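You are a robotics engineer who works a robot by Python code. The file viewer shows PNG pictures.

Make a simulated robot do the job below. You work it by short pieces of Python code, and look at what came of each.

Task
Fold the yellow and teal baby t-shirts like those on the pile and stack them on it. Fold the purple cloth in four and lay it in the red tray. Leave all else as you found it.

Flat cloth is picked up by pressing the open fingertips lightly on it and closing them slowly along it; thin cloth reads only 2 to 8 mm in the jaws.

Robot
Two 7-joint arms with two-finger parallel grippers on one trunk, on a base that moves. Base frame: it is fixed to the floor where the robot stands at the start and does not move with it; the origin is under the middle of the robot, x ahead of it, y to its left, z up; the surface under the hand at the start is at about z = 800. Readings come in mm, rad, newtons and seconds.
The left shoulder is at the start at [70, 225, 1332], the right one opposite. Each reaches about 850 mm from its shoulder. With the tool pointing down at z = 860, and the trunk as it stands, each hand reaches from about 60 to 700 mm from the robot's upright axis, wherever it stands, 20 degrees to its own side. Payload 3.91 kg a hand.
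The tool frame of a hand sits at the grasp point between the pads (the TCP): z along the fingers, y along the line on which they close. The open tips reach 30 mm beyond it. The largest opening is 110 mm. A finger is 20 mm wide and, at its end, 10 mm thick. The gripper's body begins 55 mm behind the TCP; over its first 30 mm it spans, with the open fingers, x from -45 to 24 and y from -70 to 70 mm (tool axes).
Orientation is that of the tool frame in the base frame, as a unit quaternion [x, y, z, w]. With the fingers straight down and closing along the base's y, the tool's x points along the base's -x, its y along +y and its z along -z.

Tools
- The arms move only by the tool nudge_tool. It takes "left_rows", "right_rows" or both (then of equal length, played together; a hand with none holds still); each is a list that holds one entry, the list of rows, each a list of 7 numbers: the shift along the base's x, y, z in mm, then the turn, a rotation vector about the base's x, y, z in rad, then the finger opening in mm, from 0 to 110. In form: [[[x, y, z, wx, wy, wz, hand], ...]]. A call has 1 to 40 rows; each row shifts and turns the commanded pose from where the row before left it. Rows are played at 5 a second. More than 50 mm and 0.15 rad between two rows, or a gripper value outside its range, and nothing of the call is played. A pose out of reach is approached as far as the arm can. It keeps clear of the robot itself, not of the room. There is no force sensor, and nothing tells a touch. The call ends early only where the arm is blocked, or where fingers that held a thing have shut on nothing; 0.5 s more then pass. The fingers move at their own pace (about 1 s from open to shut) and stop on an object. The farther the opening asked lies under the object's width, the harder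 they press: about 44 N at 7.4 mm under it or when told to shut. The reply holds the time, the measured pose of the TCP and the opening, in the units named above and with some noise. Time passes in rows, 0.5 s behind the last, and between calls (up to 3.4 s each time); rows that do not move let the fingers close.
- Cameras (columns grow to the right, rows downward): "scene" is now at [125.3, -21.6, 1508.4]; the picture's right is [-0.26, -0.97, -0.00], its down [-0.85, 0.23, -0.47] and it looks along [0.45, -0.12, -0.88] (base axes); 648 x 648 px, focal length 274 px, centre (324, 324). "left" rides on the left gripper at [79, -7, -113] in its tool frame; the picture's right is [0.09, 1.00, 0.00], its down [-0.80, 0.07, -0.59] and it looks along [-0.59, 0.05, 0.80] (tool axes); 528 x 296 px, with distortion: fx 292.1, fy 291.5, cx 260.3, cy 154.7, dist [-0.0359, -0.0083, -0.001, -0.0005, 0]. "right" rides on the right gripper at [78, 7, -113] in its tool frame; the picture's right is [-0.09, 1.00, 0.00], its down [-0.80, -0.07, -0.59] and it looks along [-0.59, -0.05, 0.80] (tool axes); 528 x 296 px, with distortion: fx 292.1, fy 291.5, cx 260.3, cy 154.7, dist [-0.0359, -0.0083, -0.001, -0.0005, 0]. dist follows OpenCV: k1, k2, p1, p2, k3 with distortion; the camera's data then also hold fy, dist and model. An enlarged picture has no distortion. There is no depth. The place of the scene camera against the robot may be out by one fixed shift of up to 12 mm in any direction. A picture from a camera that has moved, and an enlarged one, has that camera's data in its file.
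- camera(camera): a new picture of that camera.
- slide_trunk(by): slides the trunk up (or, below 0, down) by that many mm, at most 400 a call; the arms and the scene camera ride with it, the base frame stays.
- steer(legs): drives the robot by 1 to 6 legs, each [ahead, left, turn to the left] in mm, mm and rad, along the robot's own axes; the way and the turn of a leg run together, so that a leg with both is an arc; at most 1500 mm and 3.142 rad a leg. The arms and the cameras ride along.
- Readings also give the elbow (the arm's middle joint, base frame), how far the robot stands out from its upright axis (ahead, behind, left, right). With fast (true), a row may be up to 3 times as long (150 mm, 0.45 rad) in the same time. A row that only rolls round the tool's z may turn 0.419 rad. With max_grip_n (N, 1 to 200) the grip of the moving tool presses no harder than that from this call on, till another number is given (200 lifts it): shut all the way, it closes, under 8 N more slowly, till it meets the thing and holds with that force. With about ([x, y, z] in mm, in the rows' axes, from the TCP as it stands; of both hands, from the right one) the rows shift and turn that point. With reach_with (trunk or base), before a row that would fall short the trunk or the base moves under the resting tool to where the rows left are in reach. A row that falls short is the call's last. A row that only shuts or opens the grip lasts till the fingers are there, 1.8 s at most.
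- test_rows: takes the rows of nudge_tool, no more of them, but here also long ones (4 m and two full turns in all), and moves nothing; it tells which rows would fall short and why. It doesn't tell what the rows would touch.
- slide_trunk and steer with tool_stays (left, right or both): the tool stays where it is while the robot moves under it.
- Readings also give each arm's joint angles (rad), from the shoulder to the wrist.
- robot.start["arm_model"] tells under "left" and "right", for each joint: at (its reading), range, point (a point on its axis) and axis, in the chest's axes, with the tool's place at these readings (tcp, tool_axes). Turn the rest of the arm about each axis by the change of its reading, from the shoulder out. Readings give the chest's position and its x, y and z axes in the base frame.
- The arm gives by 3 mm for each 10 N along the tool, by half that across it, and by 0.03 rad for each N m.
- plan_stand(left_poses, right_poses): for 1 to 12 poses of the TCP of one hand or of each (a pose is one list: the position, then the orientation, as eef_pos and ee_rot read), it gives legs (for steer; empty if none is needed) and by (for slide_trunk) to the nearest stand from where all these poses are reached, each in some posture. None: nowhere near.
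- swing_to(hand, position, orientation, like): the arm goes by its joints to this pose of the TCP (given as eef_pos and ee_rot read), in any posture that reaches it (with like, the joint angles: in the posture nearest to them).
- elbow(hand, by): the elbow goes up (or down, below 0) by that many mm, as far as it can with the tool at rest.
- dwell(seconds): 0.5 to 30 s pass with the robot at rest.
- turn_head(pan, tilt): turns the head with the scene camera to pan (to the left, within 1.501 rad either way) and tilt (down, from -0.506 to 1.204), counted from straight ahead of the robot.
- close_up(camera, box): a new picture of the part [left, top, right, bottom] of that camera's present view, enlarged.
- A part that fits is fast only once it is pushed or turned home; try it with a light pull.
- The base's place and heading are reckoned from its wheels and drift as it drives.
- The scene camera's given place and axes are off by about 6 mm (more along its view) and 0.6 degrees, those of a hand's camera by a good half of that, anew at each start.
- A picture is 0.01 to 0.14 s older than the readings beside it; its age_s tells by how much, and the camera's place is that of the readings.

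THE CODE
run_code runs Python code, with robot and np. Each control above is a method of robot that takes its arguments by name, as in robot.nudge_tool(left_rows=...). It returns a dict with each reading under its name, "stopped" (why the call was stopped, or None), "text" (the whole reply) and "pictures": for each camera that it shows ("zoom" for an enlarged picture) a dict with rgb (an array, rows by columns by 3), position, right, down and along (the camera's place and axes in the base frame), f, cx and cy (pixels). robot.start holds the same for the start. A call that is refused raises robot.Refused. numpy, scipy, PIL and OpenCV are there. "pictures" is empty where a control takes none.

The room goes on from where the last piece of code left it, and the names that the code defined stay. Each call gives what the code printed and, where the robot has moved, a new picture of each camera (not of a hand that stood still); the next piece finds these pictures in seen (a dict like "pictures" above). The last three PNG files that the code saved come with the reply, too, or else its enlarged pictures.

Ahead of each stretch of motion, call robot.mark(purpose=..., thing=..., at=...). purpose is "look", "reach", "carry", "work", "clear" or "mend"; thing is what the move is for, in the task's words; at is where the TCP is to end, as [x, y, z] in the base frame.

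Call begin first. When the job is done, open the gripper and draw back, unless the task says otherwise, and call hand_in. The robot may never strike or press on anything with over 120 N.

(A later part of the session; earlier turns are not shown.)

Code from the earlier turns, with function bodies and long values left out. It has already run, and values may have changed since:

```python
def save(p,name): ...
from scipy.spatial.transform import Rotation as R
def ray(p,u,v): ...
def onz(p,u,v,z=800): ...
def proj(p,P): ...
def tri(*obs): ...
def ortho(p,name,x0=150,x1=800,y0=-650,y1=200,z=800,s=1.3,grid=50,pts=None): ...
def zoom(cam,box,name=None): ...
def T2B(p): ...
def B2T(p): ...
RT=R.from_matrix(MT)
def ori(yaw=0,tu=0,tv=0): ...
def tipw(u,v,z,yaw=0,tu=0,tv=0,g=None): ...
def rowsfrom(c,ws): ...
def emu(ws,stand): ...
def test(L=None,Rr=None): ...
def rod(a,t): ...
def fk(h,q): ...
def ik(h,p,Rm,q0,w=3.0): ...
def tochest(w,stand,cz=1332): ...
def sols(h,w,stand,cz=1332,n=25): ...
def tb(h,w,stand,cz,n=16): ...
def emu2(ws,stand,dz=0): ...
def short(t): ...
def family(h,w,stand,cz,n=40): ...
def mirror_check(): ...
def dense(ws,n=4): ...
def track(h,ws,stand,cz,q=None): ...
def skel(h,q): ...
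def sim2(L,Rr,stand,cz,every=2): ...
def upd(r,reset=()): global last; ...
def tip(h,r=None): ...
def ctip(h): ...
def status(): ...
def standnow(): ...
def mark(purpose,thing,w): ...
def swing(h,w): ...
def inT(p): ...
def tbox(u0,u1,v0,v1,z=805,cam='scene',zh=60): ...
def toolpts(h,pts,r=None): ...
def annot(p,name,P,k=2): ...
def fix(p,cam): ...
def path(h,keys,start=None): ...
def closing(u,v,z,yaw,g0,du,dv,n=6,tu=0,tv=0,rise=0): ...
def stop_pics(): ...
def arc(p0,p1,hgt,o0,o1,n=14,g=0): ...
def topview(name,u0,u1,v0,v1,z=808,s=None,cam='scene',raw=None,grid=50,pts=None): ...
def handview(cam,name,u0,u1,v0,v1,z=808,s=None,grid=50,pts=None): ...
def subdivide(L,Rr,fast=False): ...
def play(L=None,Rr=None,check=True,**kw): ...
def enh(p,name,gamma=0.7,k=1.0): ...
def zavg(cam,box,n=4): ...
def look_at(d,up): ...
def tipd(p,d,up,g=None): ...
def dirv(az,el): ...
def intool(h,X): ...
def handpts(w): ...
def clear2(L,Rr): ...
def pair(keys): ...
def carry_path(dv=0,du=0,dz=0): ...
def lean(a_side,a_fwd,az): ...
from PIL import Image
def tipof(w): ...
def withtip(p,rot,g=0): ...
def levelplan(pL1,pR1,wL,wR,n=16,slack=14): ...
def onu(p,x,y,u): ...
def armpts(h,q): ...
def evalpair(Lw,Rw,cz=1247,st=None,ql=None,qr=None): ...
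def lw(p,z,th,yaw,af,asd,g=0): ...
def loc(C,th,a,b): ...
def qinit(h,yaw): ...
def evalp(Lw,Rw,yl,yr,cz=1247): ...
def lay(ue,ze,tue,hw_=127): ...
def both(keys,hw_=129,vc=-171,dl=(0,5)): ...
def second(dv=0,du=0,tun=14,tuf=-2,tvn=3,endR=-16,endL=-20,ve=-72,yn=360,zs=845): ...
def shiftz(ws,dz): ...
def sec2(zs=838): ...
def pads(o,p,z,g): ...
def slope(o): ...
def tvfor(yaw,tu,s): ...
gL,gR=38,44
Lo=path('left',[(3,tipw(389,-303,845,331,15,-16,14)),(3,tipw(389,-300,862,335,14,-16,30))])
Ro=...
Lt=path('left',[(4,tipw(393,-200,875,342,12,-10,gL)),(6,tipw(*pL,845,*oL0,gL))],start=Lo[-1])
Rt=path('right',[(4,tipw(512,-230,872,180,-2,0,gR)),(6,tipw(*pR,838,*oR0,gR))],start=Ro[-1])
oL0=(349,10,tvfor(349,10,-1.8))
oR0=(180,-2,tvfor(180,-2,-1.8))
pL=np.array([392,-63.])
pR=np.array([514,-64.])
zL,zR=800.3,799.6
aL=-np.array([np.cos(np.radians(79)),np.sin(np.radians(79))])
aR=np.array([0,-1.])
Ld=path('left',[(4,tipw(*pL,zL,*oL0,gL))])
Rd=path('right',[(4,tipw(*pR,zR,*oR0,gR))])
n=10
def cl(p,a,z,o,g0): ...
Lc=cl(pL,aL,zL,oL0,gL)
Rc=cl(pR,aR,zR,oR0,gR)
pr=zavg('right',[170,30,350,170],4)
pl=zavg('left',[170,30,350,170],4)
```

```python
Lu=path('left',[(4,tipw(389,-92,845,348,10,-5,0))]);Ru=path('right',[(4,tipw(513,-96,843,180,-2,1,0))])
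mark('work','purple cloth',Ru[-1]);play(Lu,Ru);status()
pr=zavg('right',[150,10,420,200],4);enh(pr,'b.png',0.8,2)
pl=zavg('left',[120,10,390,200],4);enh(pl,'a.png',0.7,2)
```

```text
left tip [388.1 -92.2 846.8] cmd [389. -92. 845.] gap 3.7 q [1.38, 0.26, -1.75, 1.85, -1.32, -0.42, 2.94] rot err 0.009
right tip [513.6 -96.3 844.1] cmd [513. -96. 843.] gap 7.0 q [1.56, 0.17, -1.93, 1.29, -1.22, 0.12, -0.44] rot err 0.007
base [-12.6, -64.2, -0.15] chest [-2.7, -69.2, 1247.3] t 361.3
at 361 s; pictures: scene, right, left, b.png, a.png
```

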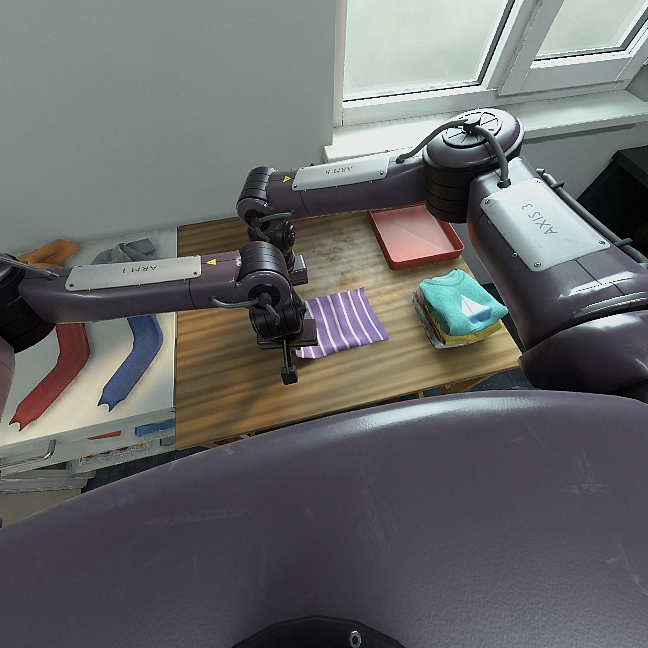

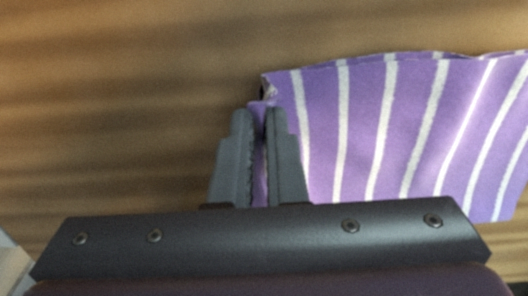

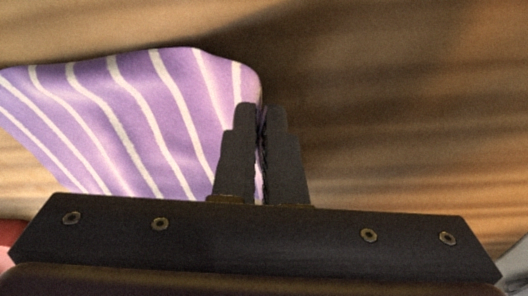

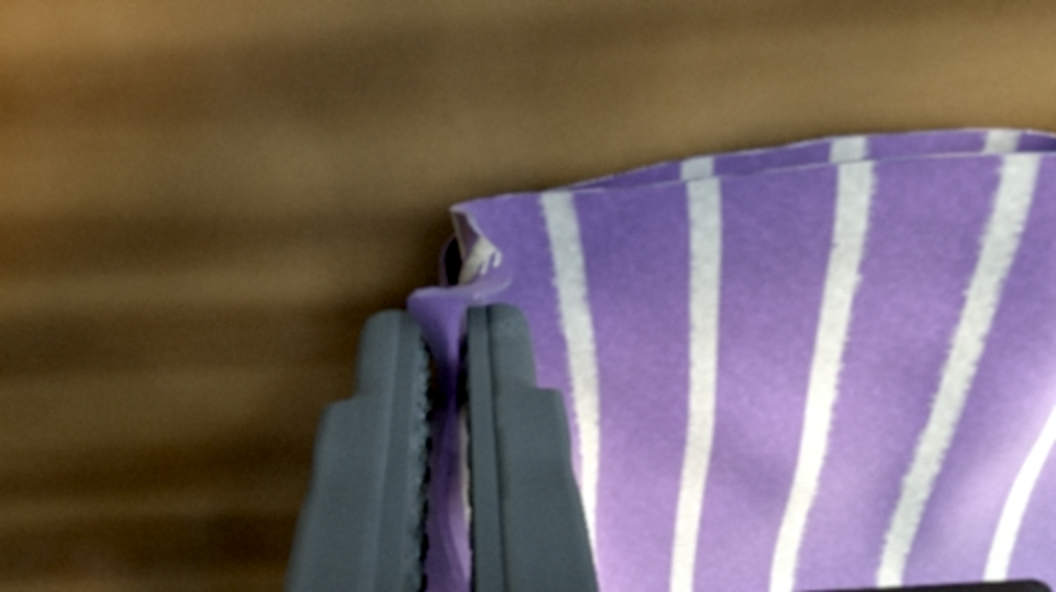

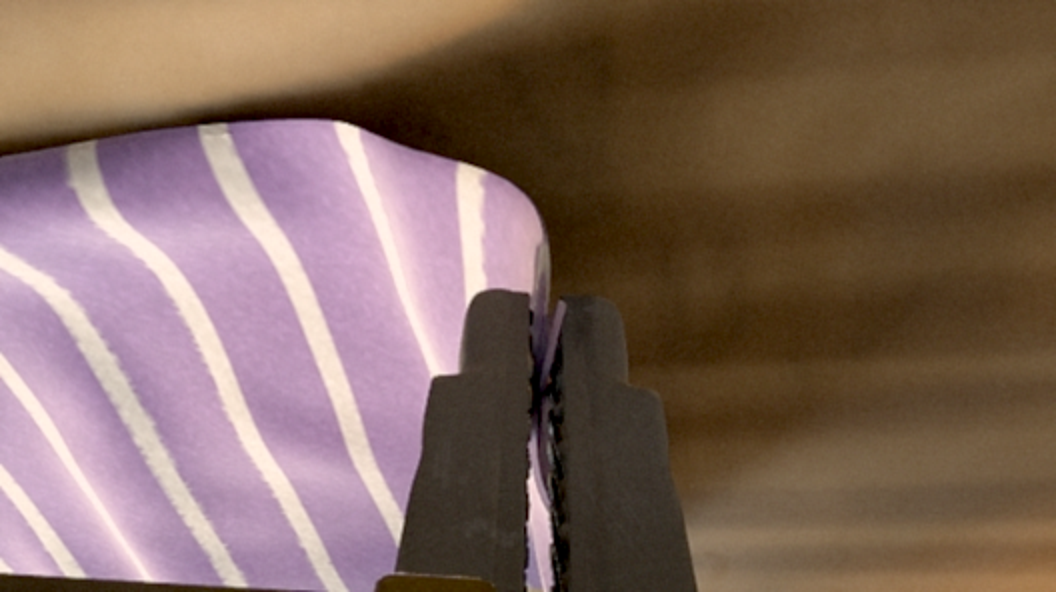

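```python
def fold2(tvE):
    Lk=[(2,(389,-120,878),(347,10,-7)),(2,(388,-165,895),(346,11,-8)),(2,(387,-215,886),(346,11,tvE)),(2,(386,-254,856),(347,11,tvE)),(3,(385,-278,824),(348,11,tvE))]
    Rk=[(2,(512,-121,875),(180,-2,5)),(2,(511,-162,891),(180,-3,10)),(2,(510,-208,882),(180,-3,16)),(2,(510,-244,852),(180,-4,21)),(3,(509,-265,819),(180,-4,25))]
    return path('left',[(n,tipw(*p,*o,0)) for n,p,o in Lk]),path('right',[(n,tipw(*p,*o,0)) for n,p,o in Rk])
for tvE in (-4,-8,-12):
    La,Ra=fold2(tvE);t=test(La,Ra);print(tvE,short(t))
    if 'every row' in t: break
print([round(np.linalg.norm(tipof(a)-tipof(b))) for a,b in zip(La,Ra)],clear2(La,Ra))
mark('work','purple cloth',Ra[-1]);play(La,Ra);status()
pr=zavg('right',[60,10,420,212],4);enh(pr,'b.png',0.8,2)
pl=zavg('left',[100,10,460,212],4);enh(pl,'a.png',0.7,2)
```

```text
-4 left hand would fall short: row 10, 11 (row 10: the arm would meet the robot's body; short by 13.0 mm and 0.0 rad
-8 every row is in reach
[124, 123, 123, 123, 123, 123, 124, 124, 125, 125, 125] [124, 123, 123, 123, 123, 123, 124, 124, 125, 125, 125]
left tip [ 383.9 -277.5  825.9] cmd [ 385. -278.  824.] gap 3.7 q [1.3, -0.3, -1.76, 1.25, -1.24, -0.4, 2.88] rot err 0.006
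right tip [ 509.1 -264.5  819.6] cmd [ 509. -265.  819.] gap 7.0 q [1.46, 0.82, -1.93, 1.44, -0.92, 0.37, -0.91] rot err 0.006
base [-12.6, -64.2, -0.15] chest [-3.5, -71.8, 1246.8] t 364.6
at 365 s; pictures: scene, right, left, b.png, a.png
```

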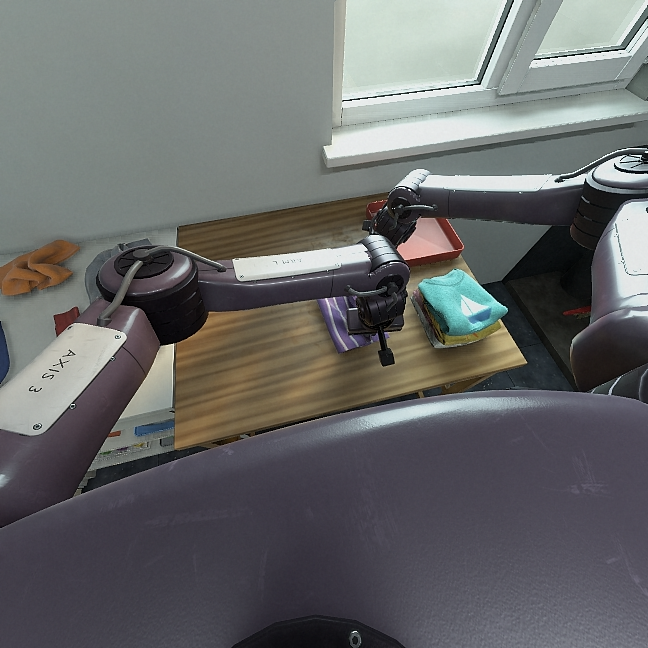

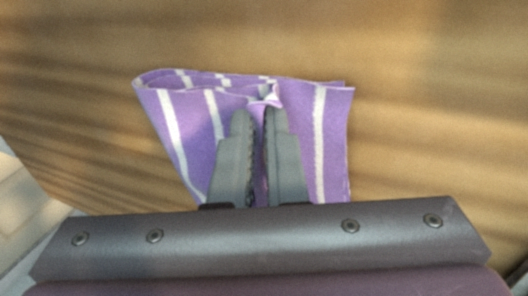

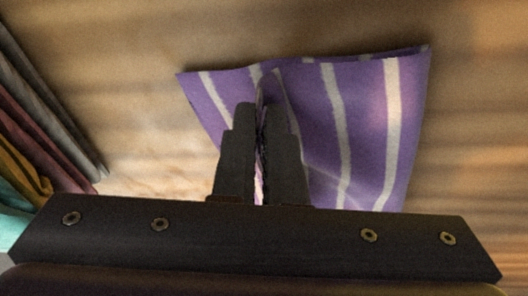

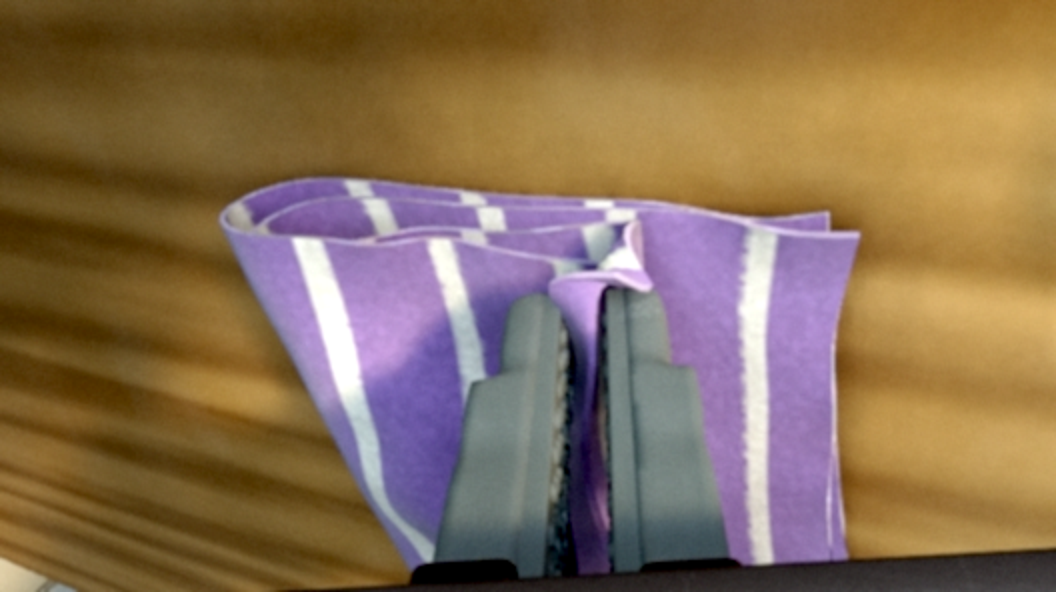

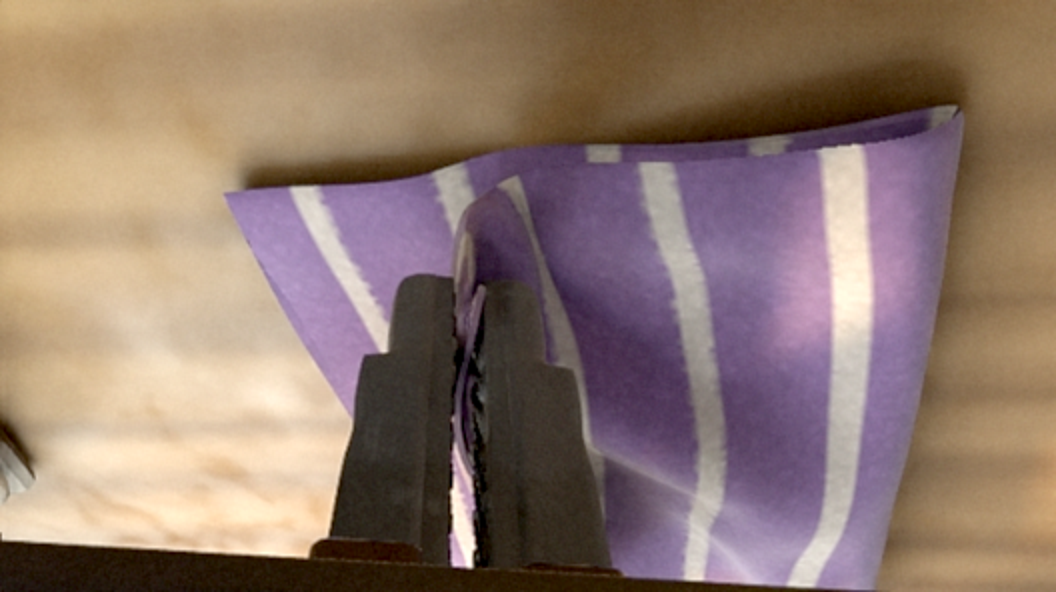

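```python
Lp=path('left',[(3,tipw(384,-292,823,346,11,-12,0))]);Rp=path('right',[(3,tipw(509,-276,818,180,-4,25,0))])
Lq=path('left',[(2,tipw(383,-301,824,344,11,-15,22)),(1,tipw(383,-305,824,343,11,-17,22)),(3,tipw(382,-338,823,338,12,-25,22)),(2,tipw(380,-340,865,336,12,-25,22))],start=Lp[-1])
Rq=path('right',[(2,tipw(509,-285,821,180,-4,22,22)),(1,tipw(509,-290,820,180,-4,19,22)),(3,tipw(512,-332,816,180,-5,6,22)),(2,tipw(514,-334,862,180,-5,4,22))],start=Rp[-1])
print(short(test(Lp+Lq,Rp+Rq)),clear2(Lp+Lq,Rp+Rq))
mark('work','purple cloth',Rp[-1]);play(Lp,Rp)
mark('clear','purple cloth',Rq[-1]);play(Lq,Rq);status()
pr=zavg('right',[0,0,360,202],4);enh(pr,'b.png',0.8,2)
pl=zavg('left',[168,0,528,202],4);enh(pl,'a.png',0.7,2)
```

```text
every row is in reach [125, 126, 126, 127, 127, 127, 127, 129, 130, 133, 134]
left tip [ 378.7 -339.7  866.3] cmd [ 380. -340.  865.] gap 21.8 q [1.21, -0.2, -1.62, 1.38, -1.03, -0.53, 2.53] rot err 0.008
right tip [ 514.7 -333.5  862.4] cmd [ 514. -334.  862.] gap 21.8 q [1.68, 0.75, -2.04, 1.46, -1.2, 0.22, -0.86] rot err 0.010
base [-12.6, -64.2, -0.15] chest [-3.8, -71.9, 1246.3] t 367.6
at 368 s; pictures: scene, right, left, b.png, a.png
```

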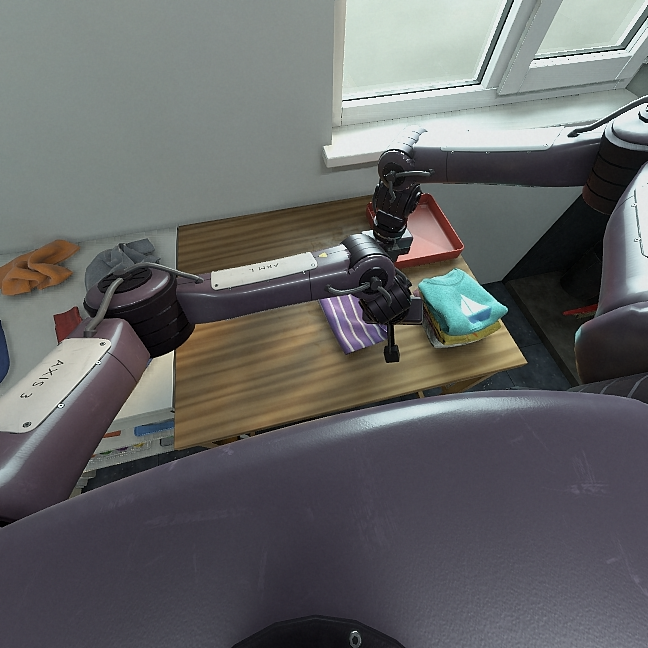

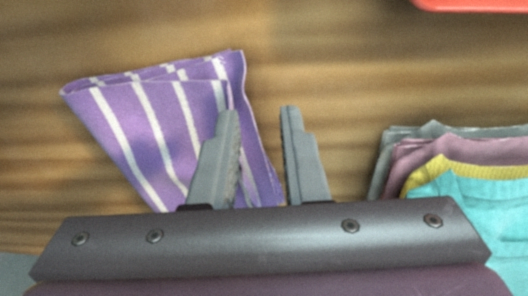

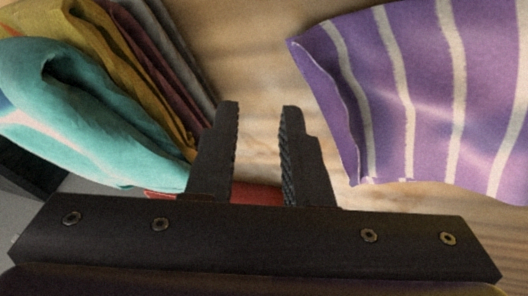

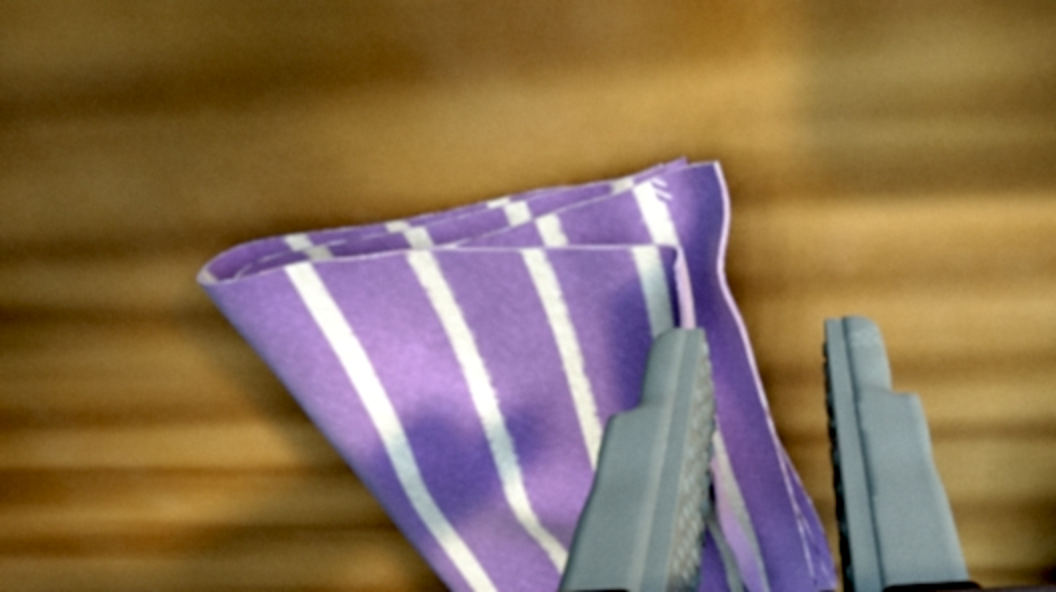

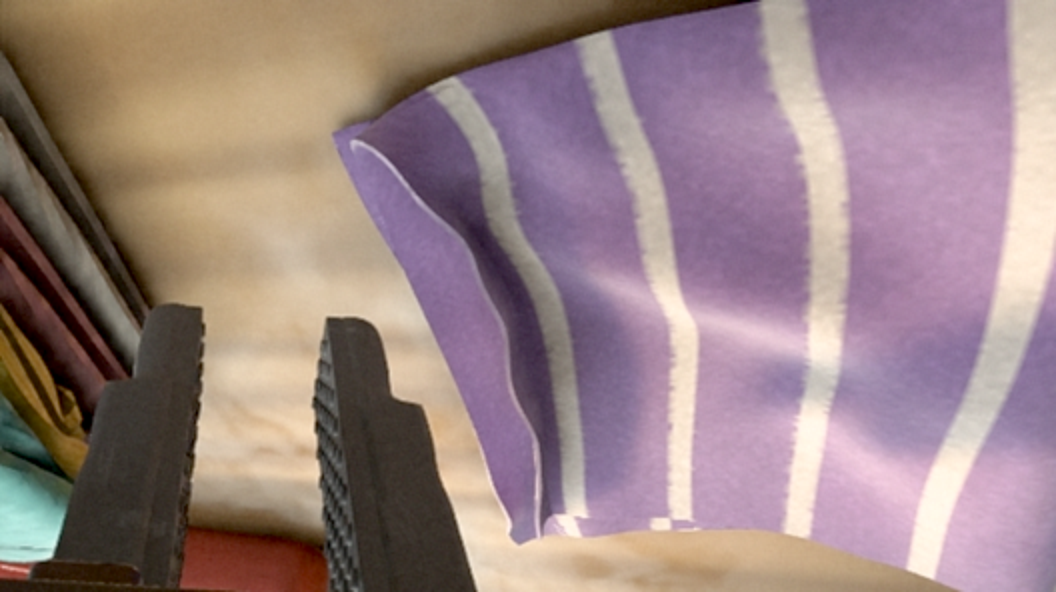

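```python
pl_old=fix(seen['left'],'left');pr_old=fix(seen['right'],'right')
Lw=path('left',[(4,tipw(385,-230,925,330,12,-18,30)),(8,tipw(420,130,1010,290,15,-10,60))])
mark('clear','purple cloth',Lw[-1]);play(Lw,None);status()
p=topview('t.png',330,580,-370,-140,z=812,grid=25)
pc=zavg('scene',[305,270,405,370],4);enh(pc,'c.png',0.9,1.3)
```

```text
left tip [ 419.4  129.9 1011.7] cmd [ 420.  130. 1010.] gap 59.9 q [1.83, 1.2, -1.66, 2.32, -1.35, 0.0, 1.49] rot err 0.005
right tip [ 515.1 -332.7  862.4] cmd [ 514. -334.  862.] gap 21.8 q [1.68, 0.75, -2.04, 1.45, -1.2, 0.23, -0.87] rot err 0.007
base [-12.6, -64.2, -0.15] chest [-3.5, -69.1, 1245.8] t 371.7
at 372 s; pictures: scene, left, t.png, c.png
```

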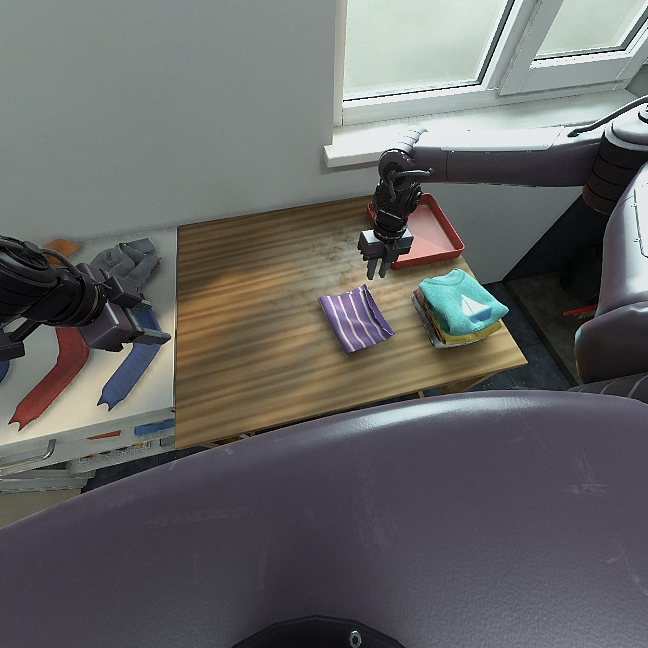

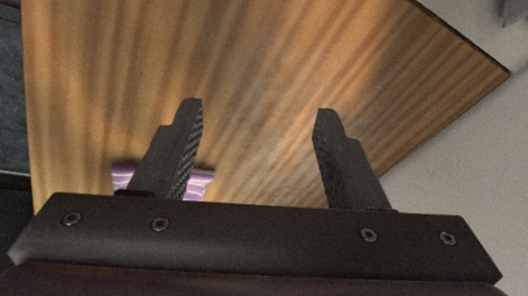

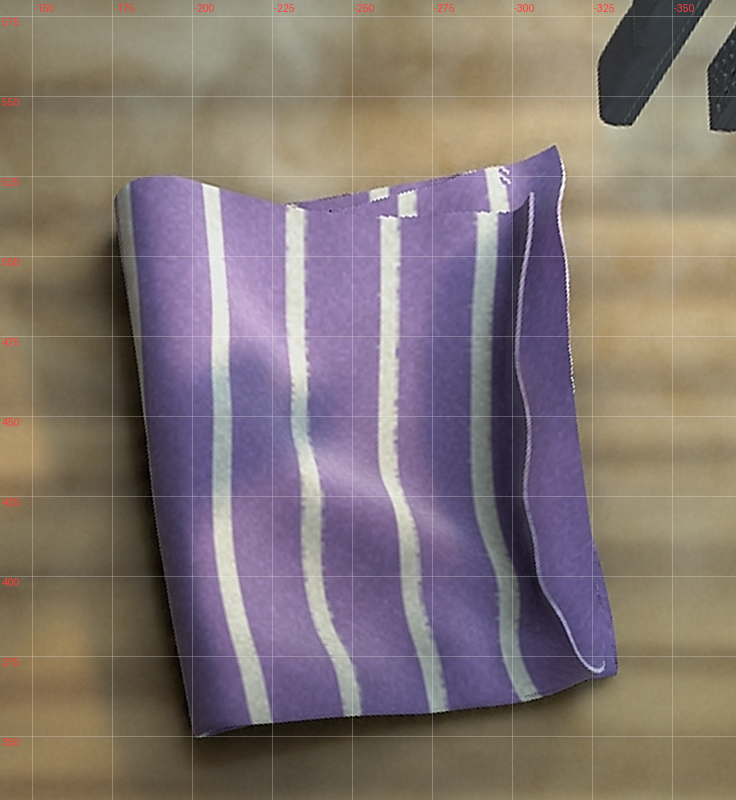

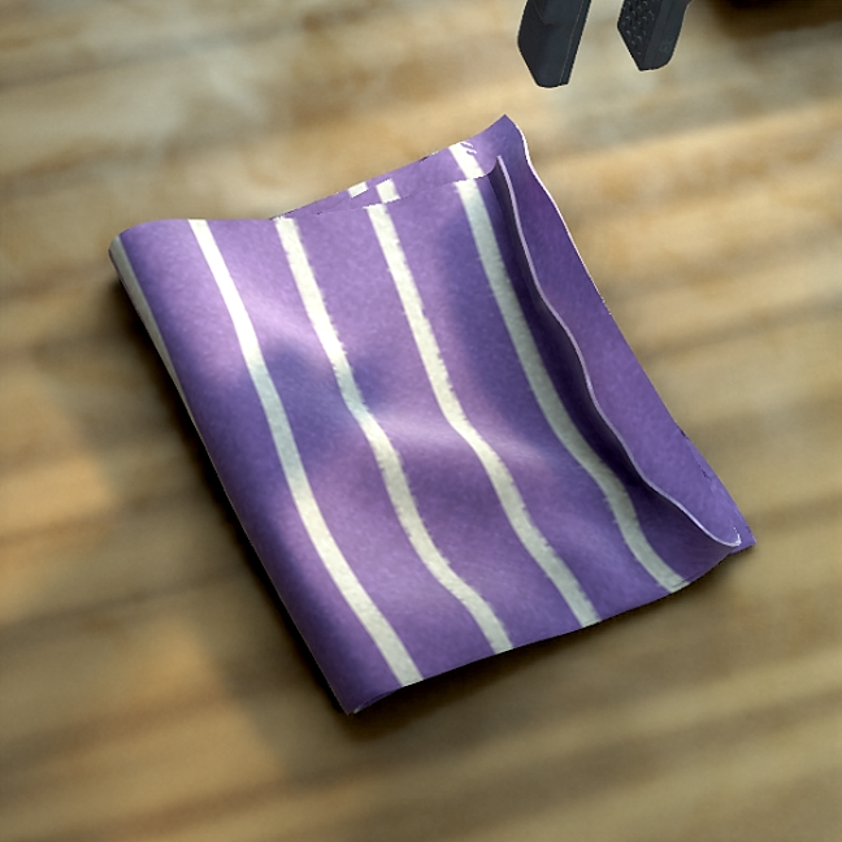

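```python
def T(ws): return short(test(None,ws))
pp=np.array([460,-300.])
Rpress=path('right',[(6,tipw(463,-278,850,262,0,0,60)),(2,tipw(462,-281,825,277,0,-4,60)),(2,tipw(461,-297,814,277,0,-4,60)),(1,tipw(460,-302,805,277,0,-4,60))])
print('press',T(Rpress))
A=path('right',[(4,tipw(400,-280,880,277,15,0,50)),(4,tipw(368,-266,826,277,36,5,50)),(4,tipw(450,-290,1020,277,30,0,0)),(4,tipw(700,-505,1000,270,32,0,0)),(4,tipw(625,-510,820,270,30,0,0))],start=Rpress[-1])
print('near side',T(Rpress+A))
for yw_ in (187,367):
    B=path('right',[(4,tipw(450,-230,880,(277+yw_)/2,0,-15,50)),(4,tipw(440,-203,826,yw_,5,-36,50)),(4,tipw(470,-270,990,yw_,10,-28,0)),(4,tipw(680,-545,970,yw_-7,25,-25,0)),(4,tipw(680,-470,820,yw_-7,20,-22,0))],start=Rpress[-1])
    print('left side',yw_,T(Rpress+B))
ps=fix(seen['scene'],'scene')
print('curl',[tri((pl_old,*a),(pc,*b))[0].round() for a,b in (((283,73),(565,416)),)] if False else '')
```

```text
press every row is in reach
near side every row is in reach
left side 187 every row is in reach
left side 367 right hand would fall short: row 19, 20, 21, 22, 23, 24, 25, 26, 27, 28, 29, 30, 31 (row 19: joint 3, 7 at its end (1 is at the shoulder); short by 8.0 mm and 0.175 rad
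curl
at 372 s; pictures: scene
```

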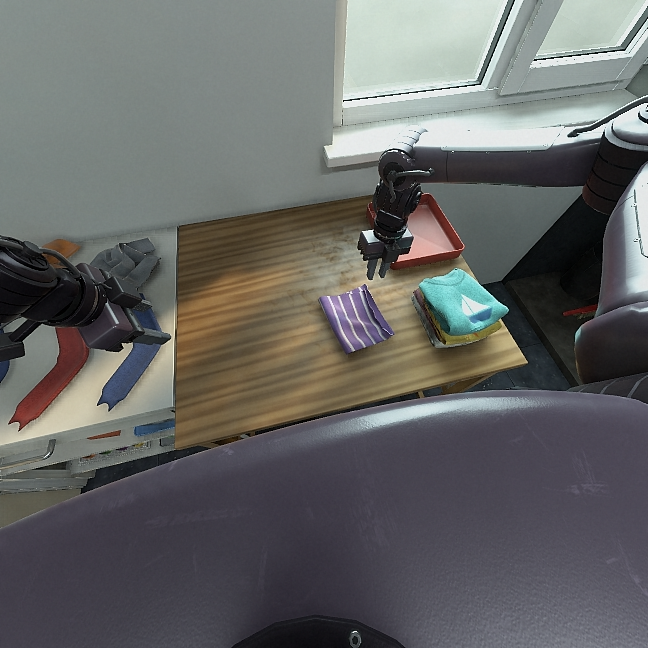

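```python
def S(x,y): return (pc,x/1.3,y/1.3)
print('curl far corner',tri(S(498,157),(pr,678/2,247/2)))
print('curl near corner',tri(S(738,545),(pl,353/2,143/2)))
print('curl far corner L',tri(S(498,157),(pl,543/2,530/2)))
print('s1 far end',tri(S(467,182),(pr,646/2,247/2)))
print('s1 near end',tri(S(678,588),(pl,442/2,82/2)))
print('s3 near',tri(S(503,651),(pl,783/2,2/2)), 's2 near',tri(S(590,625),(pl,595/2,35/2)))
print('s4 far',tri(S(199,220),(pr,298/2,266/2)),'s3 far',tri(S(287,217),(pr,418/2,254/2)))
print('nose far',tri(S(112,250),(pr,198/2,275/2)))
print('3rd far corner',tri(S(507,115),(pr,717/2,163/2)))
```

```text
curl far corner (array([ 517. , -306. ,  814.3]), [1.3, 1.3])
curl near corner (array([ 371.2, -331.3,  807.4]), [2.0, 2.0])
curl far corner L (array([ 519.1, -306.2,  812.3]), [0.6, 0.6])
s1 far end (array([ 514.4, -295.8,  807.7]), [1.6, 1.6])
s1 near end (array([ 374. , -318.2,  780.2]), [1.2, 1.2])
s3 near (array([ 359.3, -252.1,  803.3]), [0.3, 0.3]) s2 near (array([ 365.8, -283.9,  789. ]), [0.1, 0.1])
s4 far (array([ 518.2, -206.5,  815.7]), [1.0, 1.0]) s3 far (array([ 516.3, -235.4,  808.6]), [1.2, 1.2])
nose far (array([ 516.2, -177. ,  814.2]), [0.2, 0.2])
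3rd far corner (array([ 535.3, -317. ,  808.7]), [1.9, 1.9])
at 372 s; pictures: none, as the robot has not moved
```

```python
o=(185,0,0)
def W(u,v,z,g=0,o=o): return tipw(u,v,z,*o,g)
keys=[(4,W(490,-283,836)),(2,W(487,-281,814)),(2,W(486,-299,810.5)),(1,W(486,-302,804.5)),(3,W(486,-302,804.5)),(2,W(470,-294,830)),(2,W(428,-283,826)),(1,W(427,-284,817)),(2,W(426,-301,812)),(1,W(426,-305,804.5)),(3,W(426,-305,804.5)),(2,W(428,-298,840,6))]
Rp=path('right',keys)
Rh=path('right',[(3,tipw(436,-240,872,186,5,-16,35)),(4,tipw(437,-186,858,188,9,-36,50))],start=Rp[-1])
print(T(Rp+Rh))
mark('work','purple cloth',Rp[-4]);play(None,Rp)
mark('reach','purple cloth',Rh[-1]);play(None,Rh);status()
pr=zavg('right',[60,10,460,235],4);enh(pr,'b.png',0.8,2)
pc=zavg('scene',[305,270,405,370],4);enh(pc,'c.png',0.9,1.3)
pt=zavg('scene',[360,180,475,295],4);enh(pt,'a.png',0.9,1.3)
```

```text
every row is in reach
left tip [ 419.4  130.  1011.6] cmd [ 420.  130. 1010.] gap 59.9 q [1.83, 1.2, -1.66, 2.32, -1.35, 0.0, 1.5] rot err 0.005
right tip [ 437.8 -185.8  858.2] cmd [ 437. -186.  858.] gap 50.3 q [1.8, -0.23, -2.37, 1.57, -1.38, 0.16, -0.04] rot err 0.005
base [-12.6, -64.2, -0.15] chest [-3.4, -67.6, 1246.6] t 380.1
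at 380 s; pictures: scene, right, b.png, c.png, a.png
```

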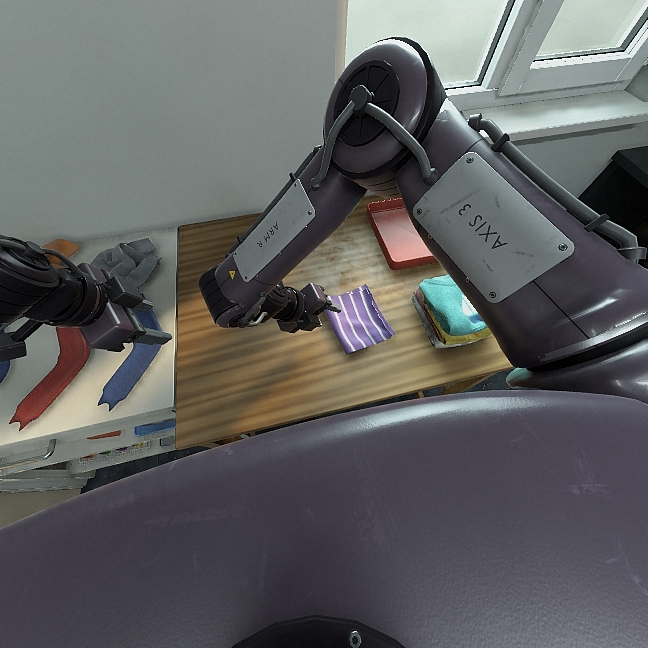

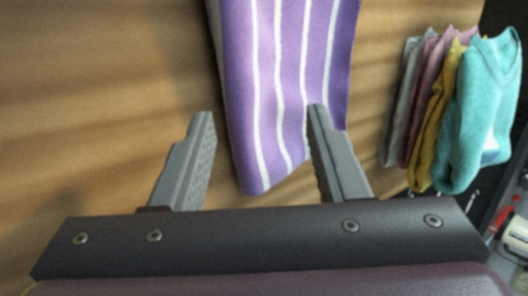

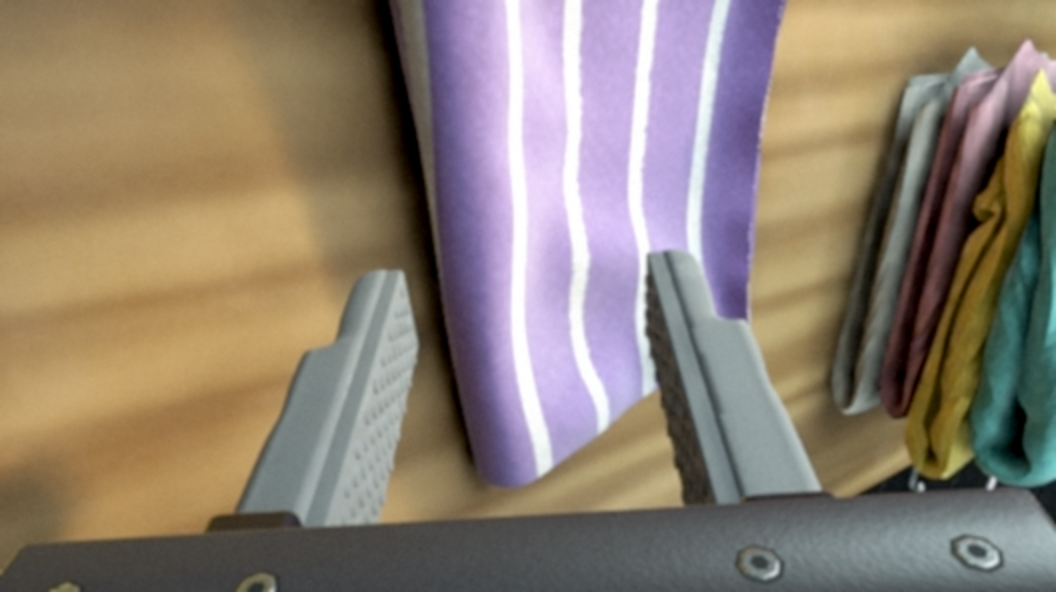

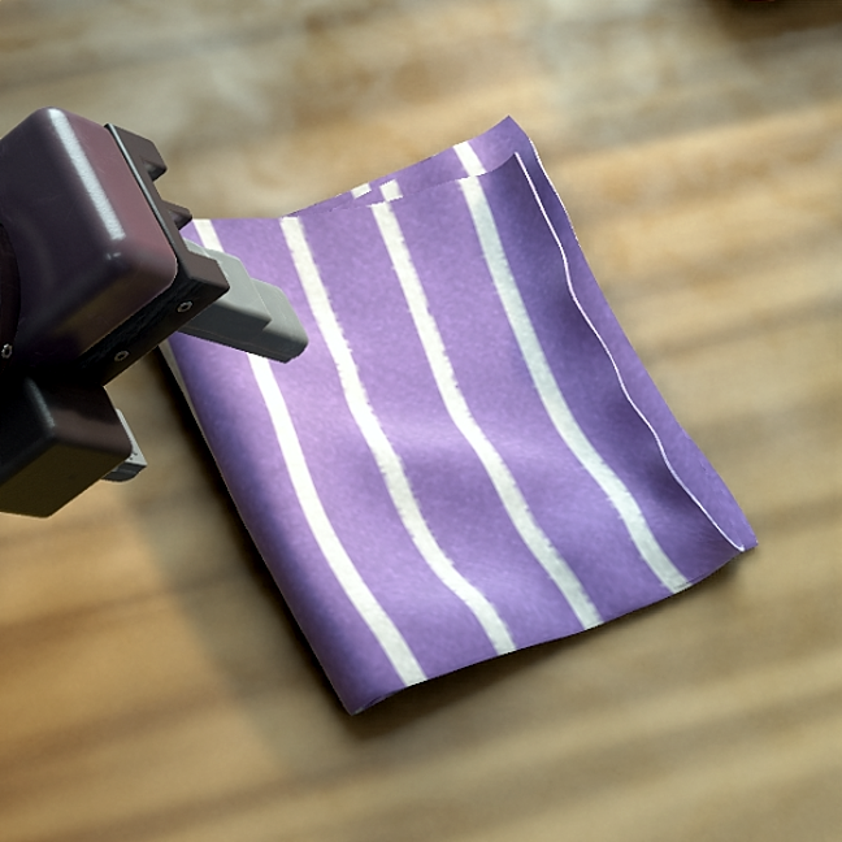

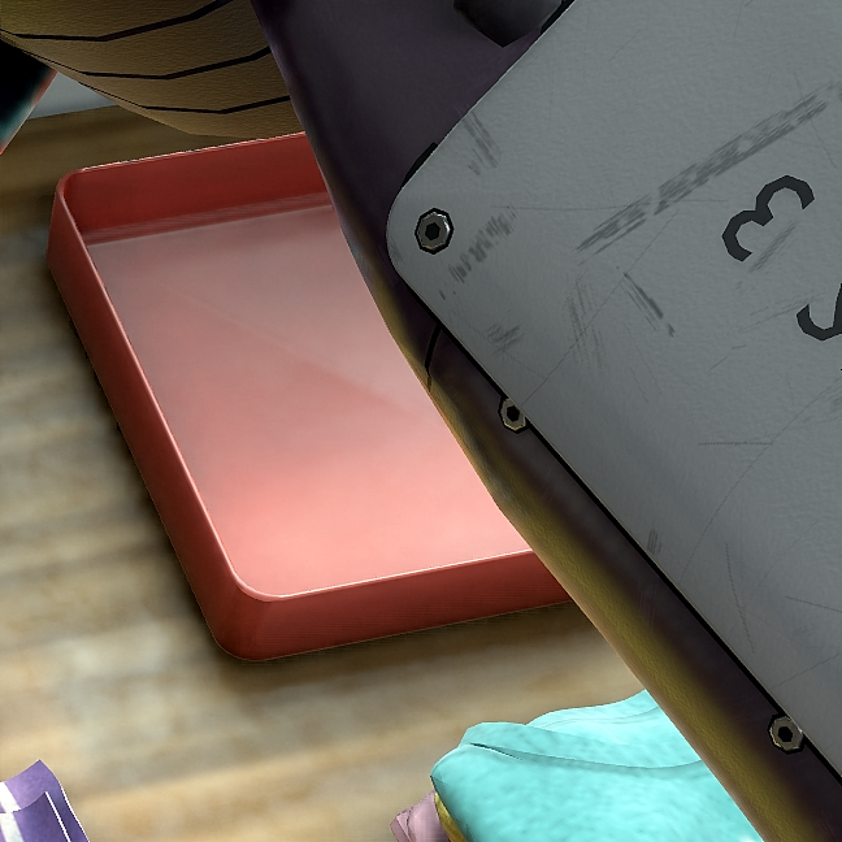

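```python
def Q(x,y): return (pt,x/1.3,y/1.3)
print('base outer near edge',[onz(*Q(*q),801).round() for q in ((250,660),(400,633),(565,602))])
print('base outer left edge',[onz(*Q(*q),801).round() for q in ((215,638),(135,465),(48,262))])
for zz in (840,846,852):
    print(zz,'rim near',[onz(*Q(*q),zz).round().tolist() for q in ((270,598),(530,550))],'left',[onz(*Q(*q),zz).round().tolist() for q in ((236,575),(60,195))],'far',[onz(*Q(*q),zz).round().tolist() for q in ((80,170),(300,133))])
print('floor far',[onz(*Q(*q),804).round() for q in ((90,243),(330,205))])
I=Image.fromarray(ps['rgb']).crop((360,180,475,295)).resize((920,920),Image.BICUBIC);I.save('a.png')
ortho(ps,'b.png',520,860,-680,-360,846,2.5,25,None)
print('fold',onz(pr,430/2,215/2,815).round(),onz(pr,478/2,465/2,815).round(),onz(pr,398/2,5/2,815).round())
```

```text
base outer near edge [array([ 565., -414.,  801.]), array([ 562., -476.,  801.]), array([ 559., -546.,  801.])]
base outer left edge [array([ 579., -405.,  801.]), array([ 673., -407.,  801.]), array([ 797., -413.,  801.])]
840 rim near [[563.0, -411.0, 840.0], [559.0, -516.0, 840.0]] left [[577.0, -403.0, 840.0], [792.0, -411.0, 840.0]] far [[805.0, -424.0, 840.0], [802.0, -525.0, 840.0]]
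846 rim near [[559.0, -408.0, 846.0], [554.0, -511.0, 846.0]] left [[572.0, -400.0, 846.0], [786.0, -407.0, 846.0]] far [[798.0, -421.0, 846.0], [795.0, -520.0, 846.0]]
852 rim near [[554.0, -405.0, 852.0], [550.0, -507.0, 852.0]] left [[568.0, -397.0, 852.0], [779.0, -404.0, 852.0]] far [[791.0, -417.0, 852.0], [788.0, -516.0, 852.0]]
floor far [array([ 800., -433.,  804.]), array([ 795., -546.,  804.])]
fold [ 446. -187.  815.] [ 365. -198.  815.] [ 494. -182.  815.]
at 380 s; pictures: a.png, b.png
```

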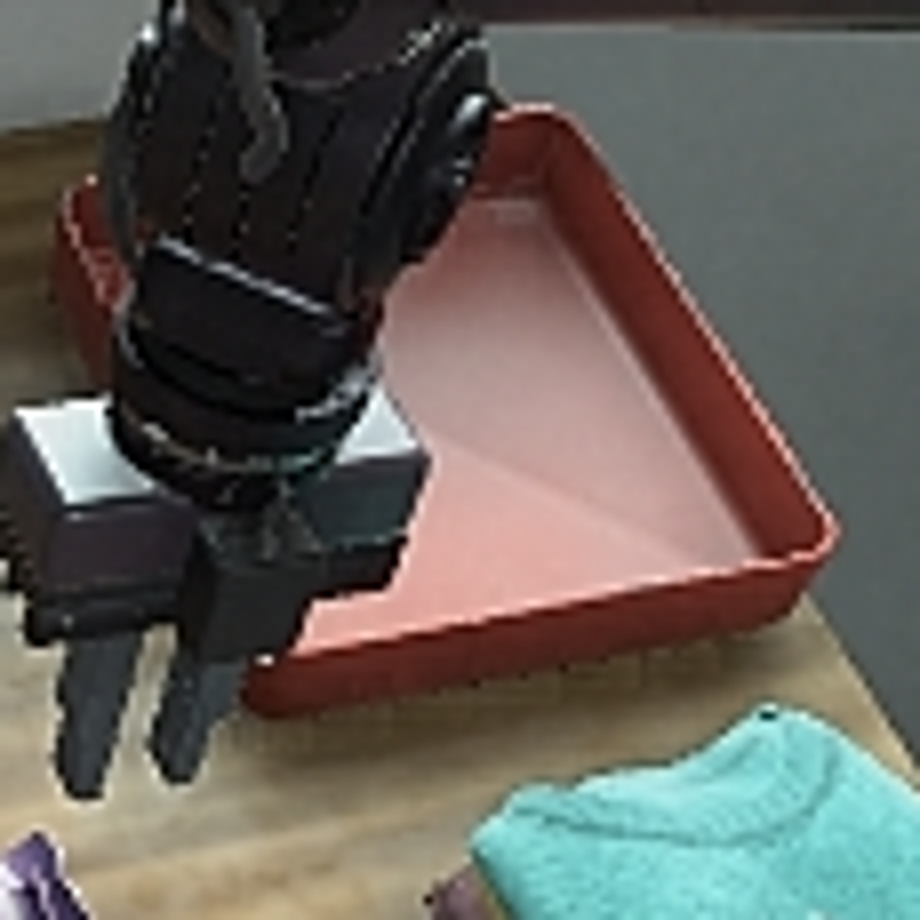

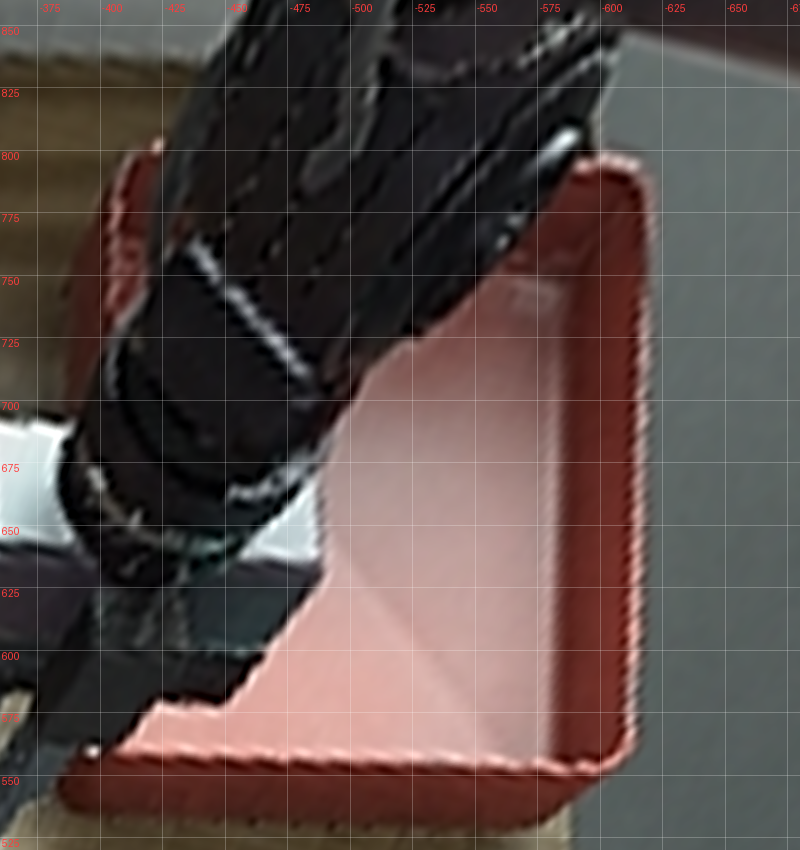

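```python
def rot_(o,az): return RT*R.from_rotvec([0,0,np.radians(az)])*ori(*o)
for tu in (8,12,16,20):
    o=(180,tu,-27)
    B=path('right',[(3,withtip((437,-203,822),rot_(o,7),44)),(4,withtip((470,-260,985),rot_(o,5),0)),(5,withtip((672,-545,985),rot_(o,-2),0)),(2,withtip((676,-565,935),rot_(o,-2),0)),(4,withtip((678,-476,820),rot_(o,-2),0))])
    print(tu,T(B))
```

```text
8 right hand would fall short: row 18 (row 18: joint 3 at its end (1 is at the shoulder); short by 10.0 mm and 0.0 rad
12 every row is in reach
16 every row is in reach
20 every row is in reach
at 380 s; pictures: scene
```

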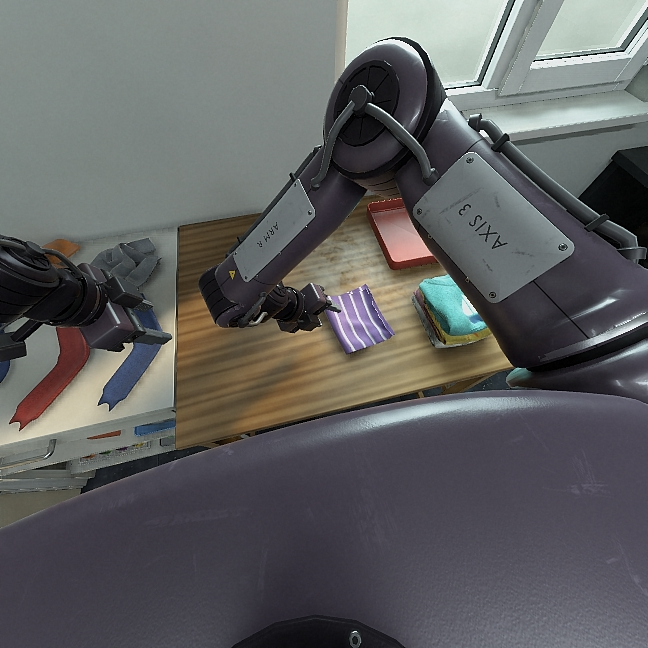

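```python
oP=(180,13,-27);rP=rot_(oP,6)
oT=RT.inv()*rP;yv=oT.apply([0,1,0]);print('closing axis',yv.round(3),'az',np.degrees(np.arctan2(-yv[1],-yv[0])).round(1))
sl=abs(yv[2]);cP=np.array([438.,-206.5]);g0=46
Rd=path('right',[(2,withtip((437,-200,838),rP,g0)),(2,withtip((*cP,807+g0/2*sl),rP,g0))])
gs=list(np.linspace(g0,0,8)[1:]);gl=[g0]+gs[:-1]
Rc=[withtip((*cP,807+max(0.5*(g+gp),4)/2*sl),rP,float(g)) for g,gp in zip(gs,gl)];Rc+=[withtip((*cP,807+2*sl),rP,0)]*2
mark('reach','purple cloth',Rc[-1]);play(None,Rd+Rc);status()
pr=zavg('right',[150,20,420,172],4);enh(pr,'b.png',0.8,2)
```

```text
closing axis [ 0.  -0.9  0.5] az 92.6
left tip [ 419.1  130.8 1011.7] cmd [ 420.  130. 1010.] gap 59.9 q [1.83, 1.2, -1.66, 2.32, -1.35, 0.0, 1.49] rot err 0.004
right tip [ 438.5 -205.2  809.6] cmd [ 438.  -206.5  807.9] gap 3.0 q [1.73, -0.04, -2.4, 1.73, -1.21, -0.17, 0.07] rot err 0.003
base [-12.6, -64.2, -0.15] chest [-3.8, -67.3, 1246.8] t 383.7
at 384 s; pictures: scene, right, b.png
```

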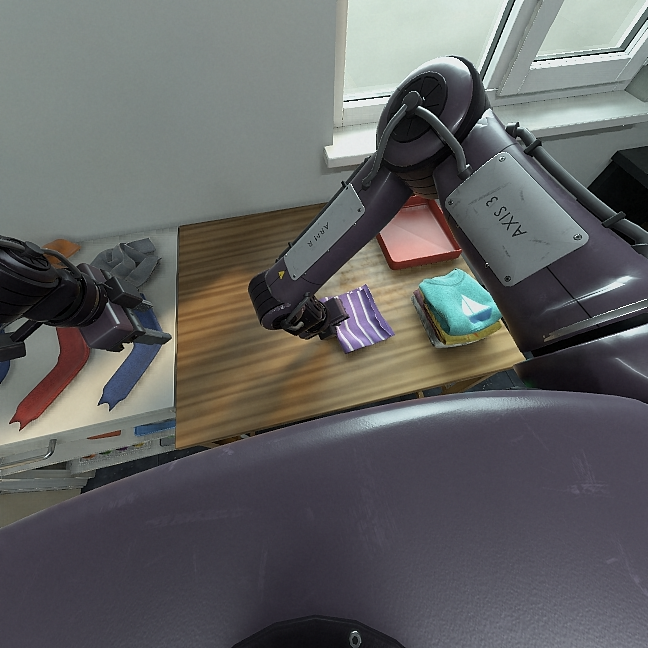

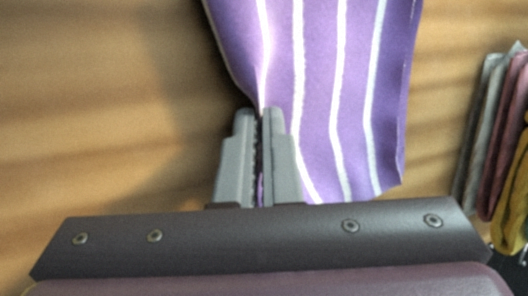

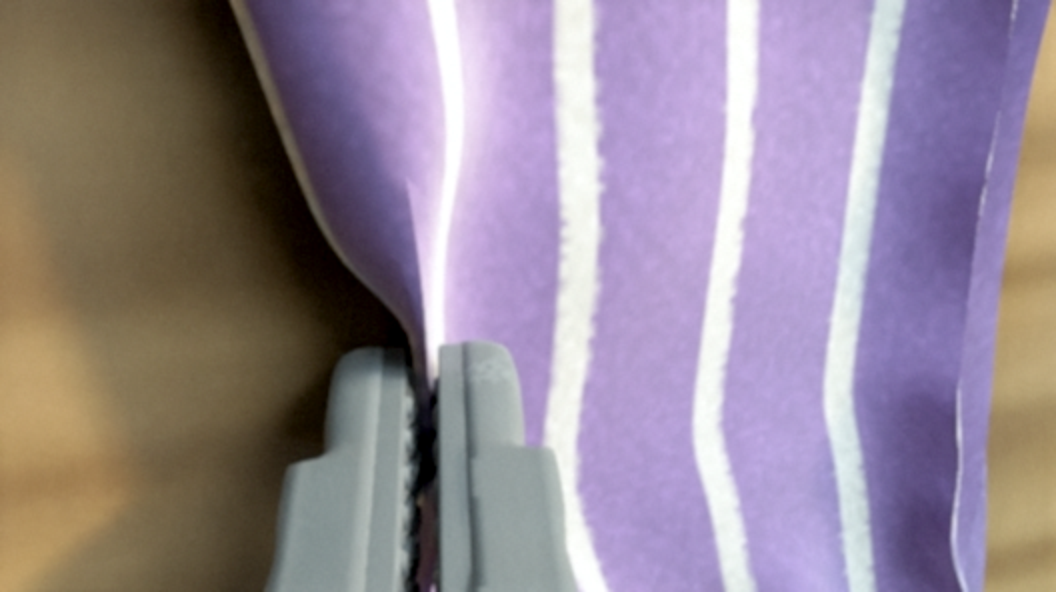

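```python
Ru=path('right',[(3,withtip((439,-214,850),rP,0)),(4,withtip((442,-250,915),rP,0))])
mark('carry','purple cloth',Ru[-1]);play(None,Ru);status()
pc=zavg('scene',[305,260,415,370],4);enh(pc,'c.png',0.9,1.3)
pl=zavg('left',[80,110,280,222],4);enh(pl,'a.png',0.7,2)
```

```text
left tip [ 419.2  130.8 1011.6] cmd [ 420.  130. 1010.] gap 59.9 q [1.83, 1.2, -1.66, 2.32, -1.35, 0.0, 1.49] rot err 0.004
right tip [ 442.7 -249.9  915.3] cmd [ 442. -250.  915.] gap 3.0 q [2.01, 0.19, -2.3, 2.0, -1.3, -0.08, 0.0] rot err 0.001
base [-12.6, -64.2, -0.15] chest [-3.6, -67.8, 1246.8] t 386.1
at 386 s; pictures: scene, right, c.png, a.png
```

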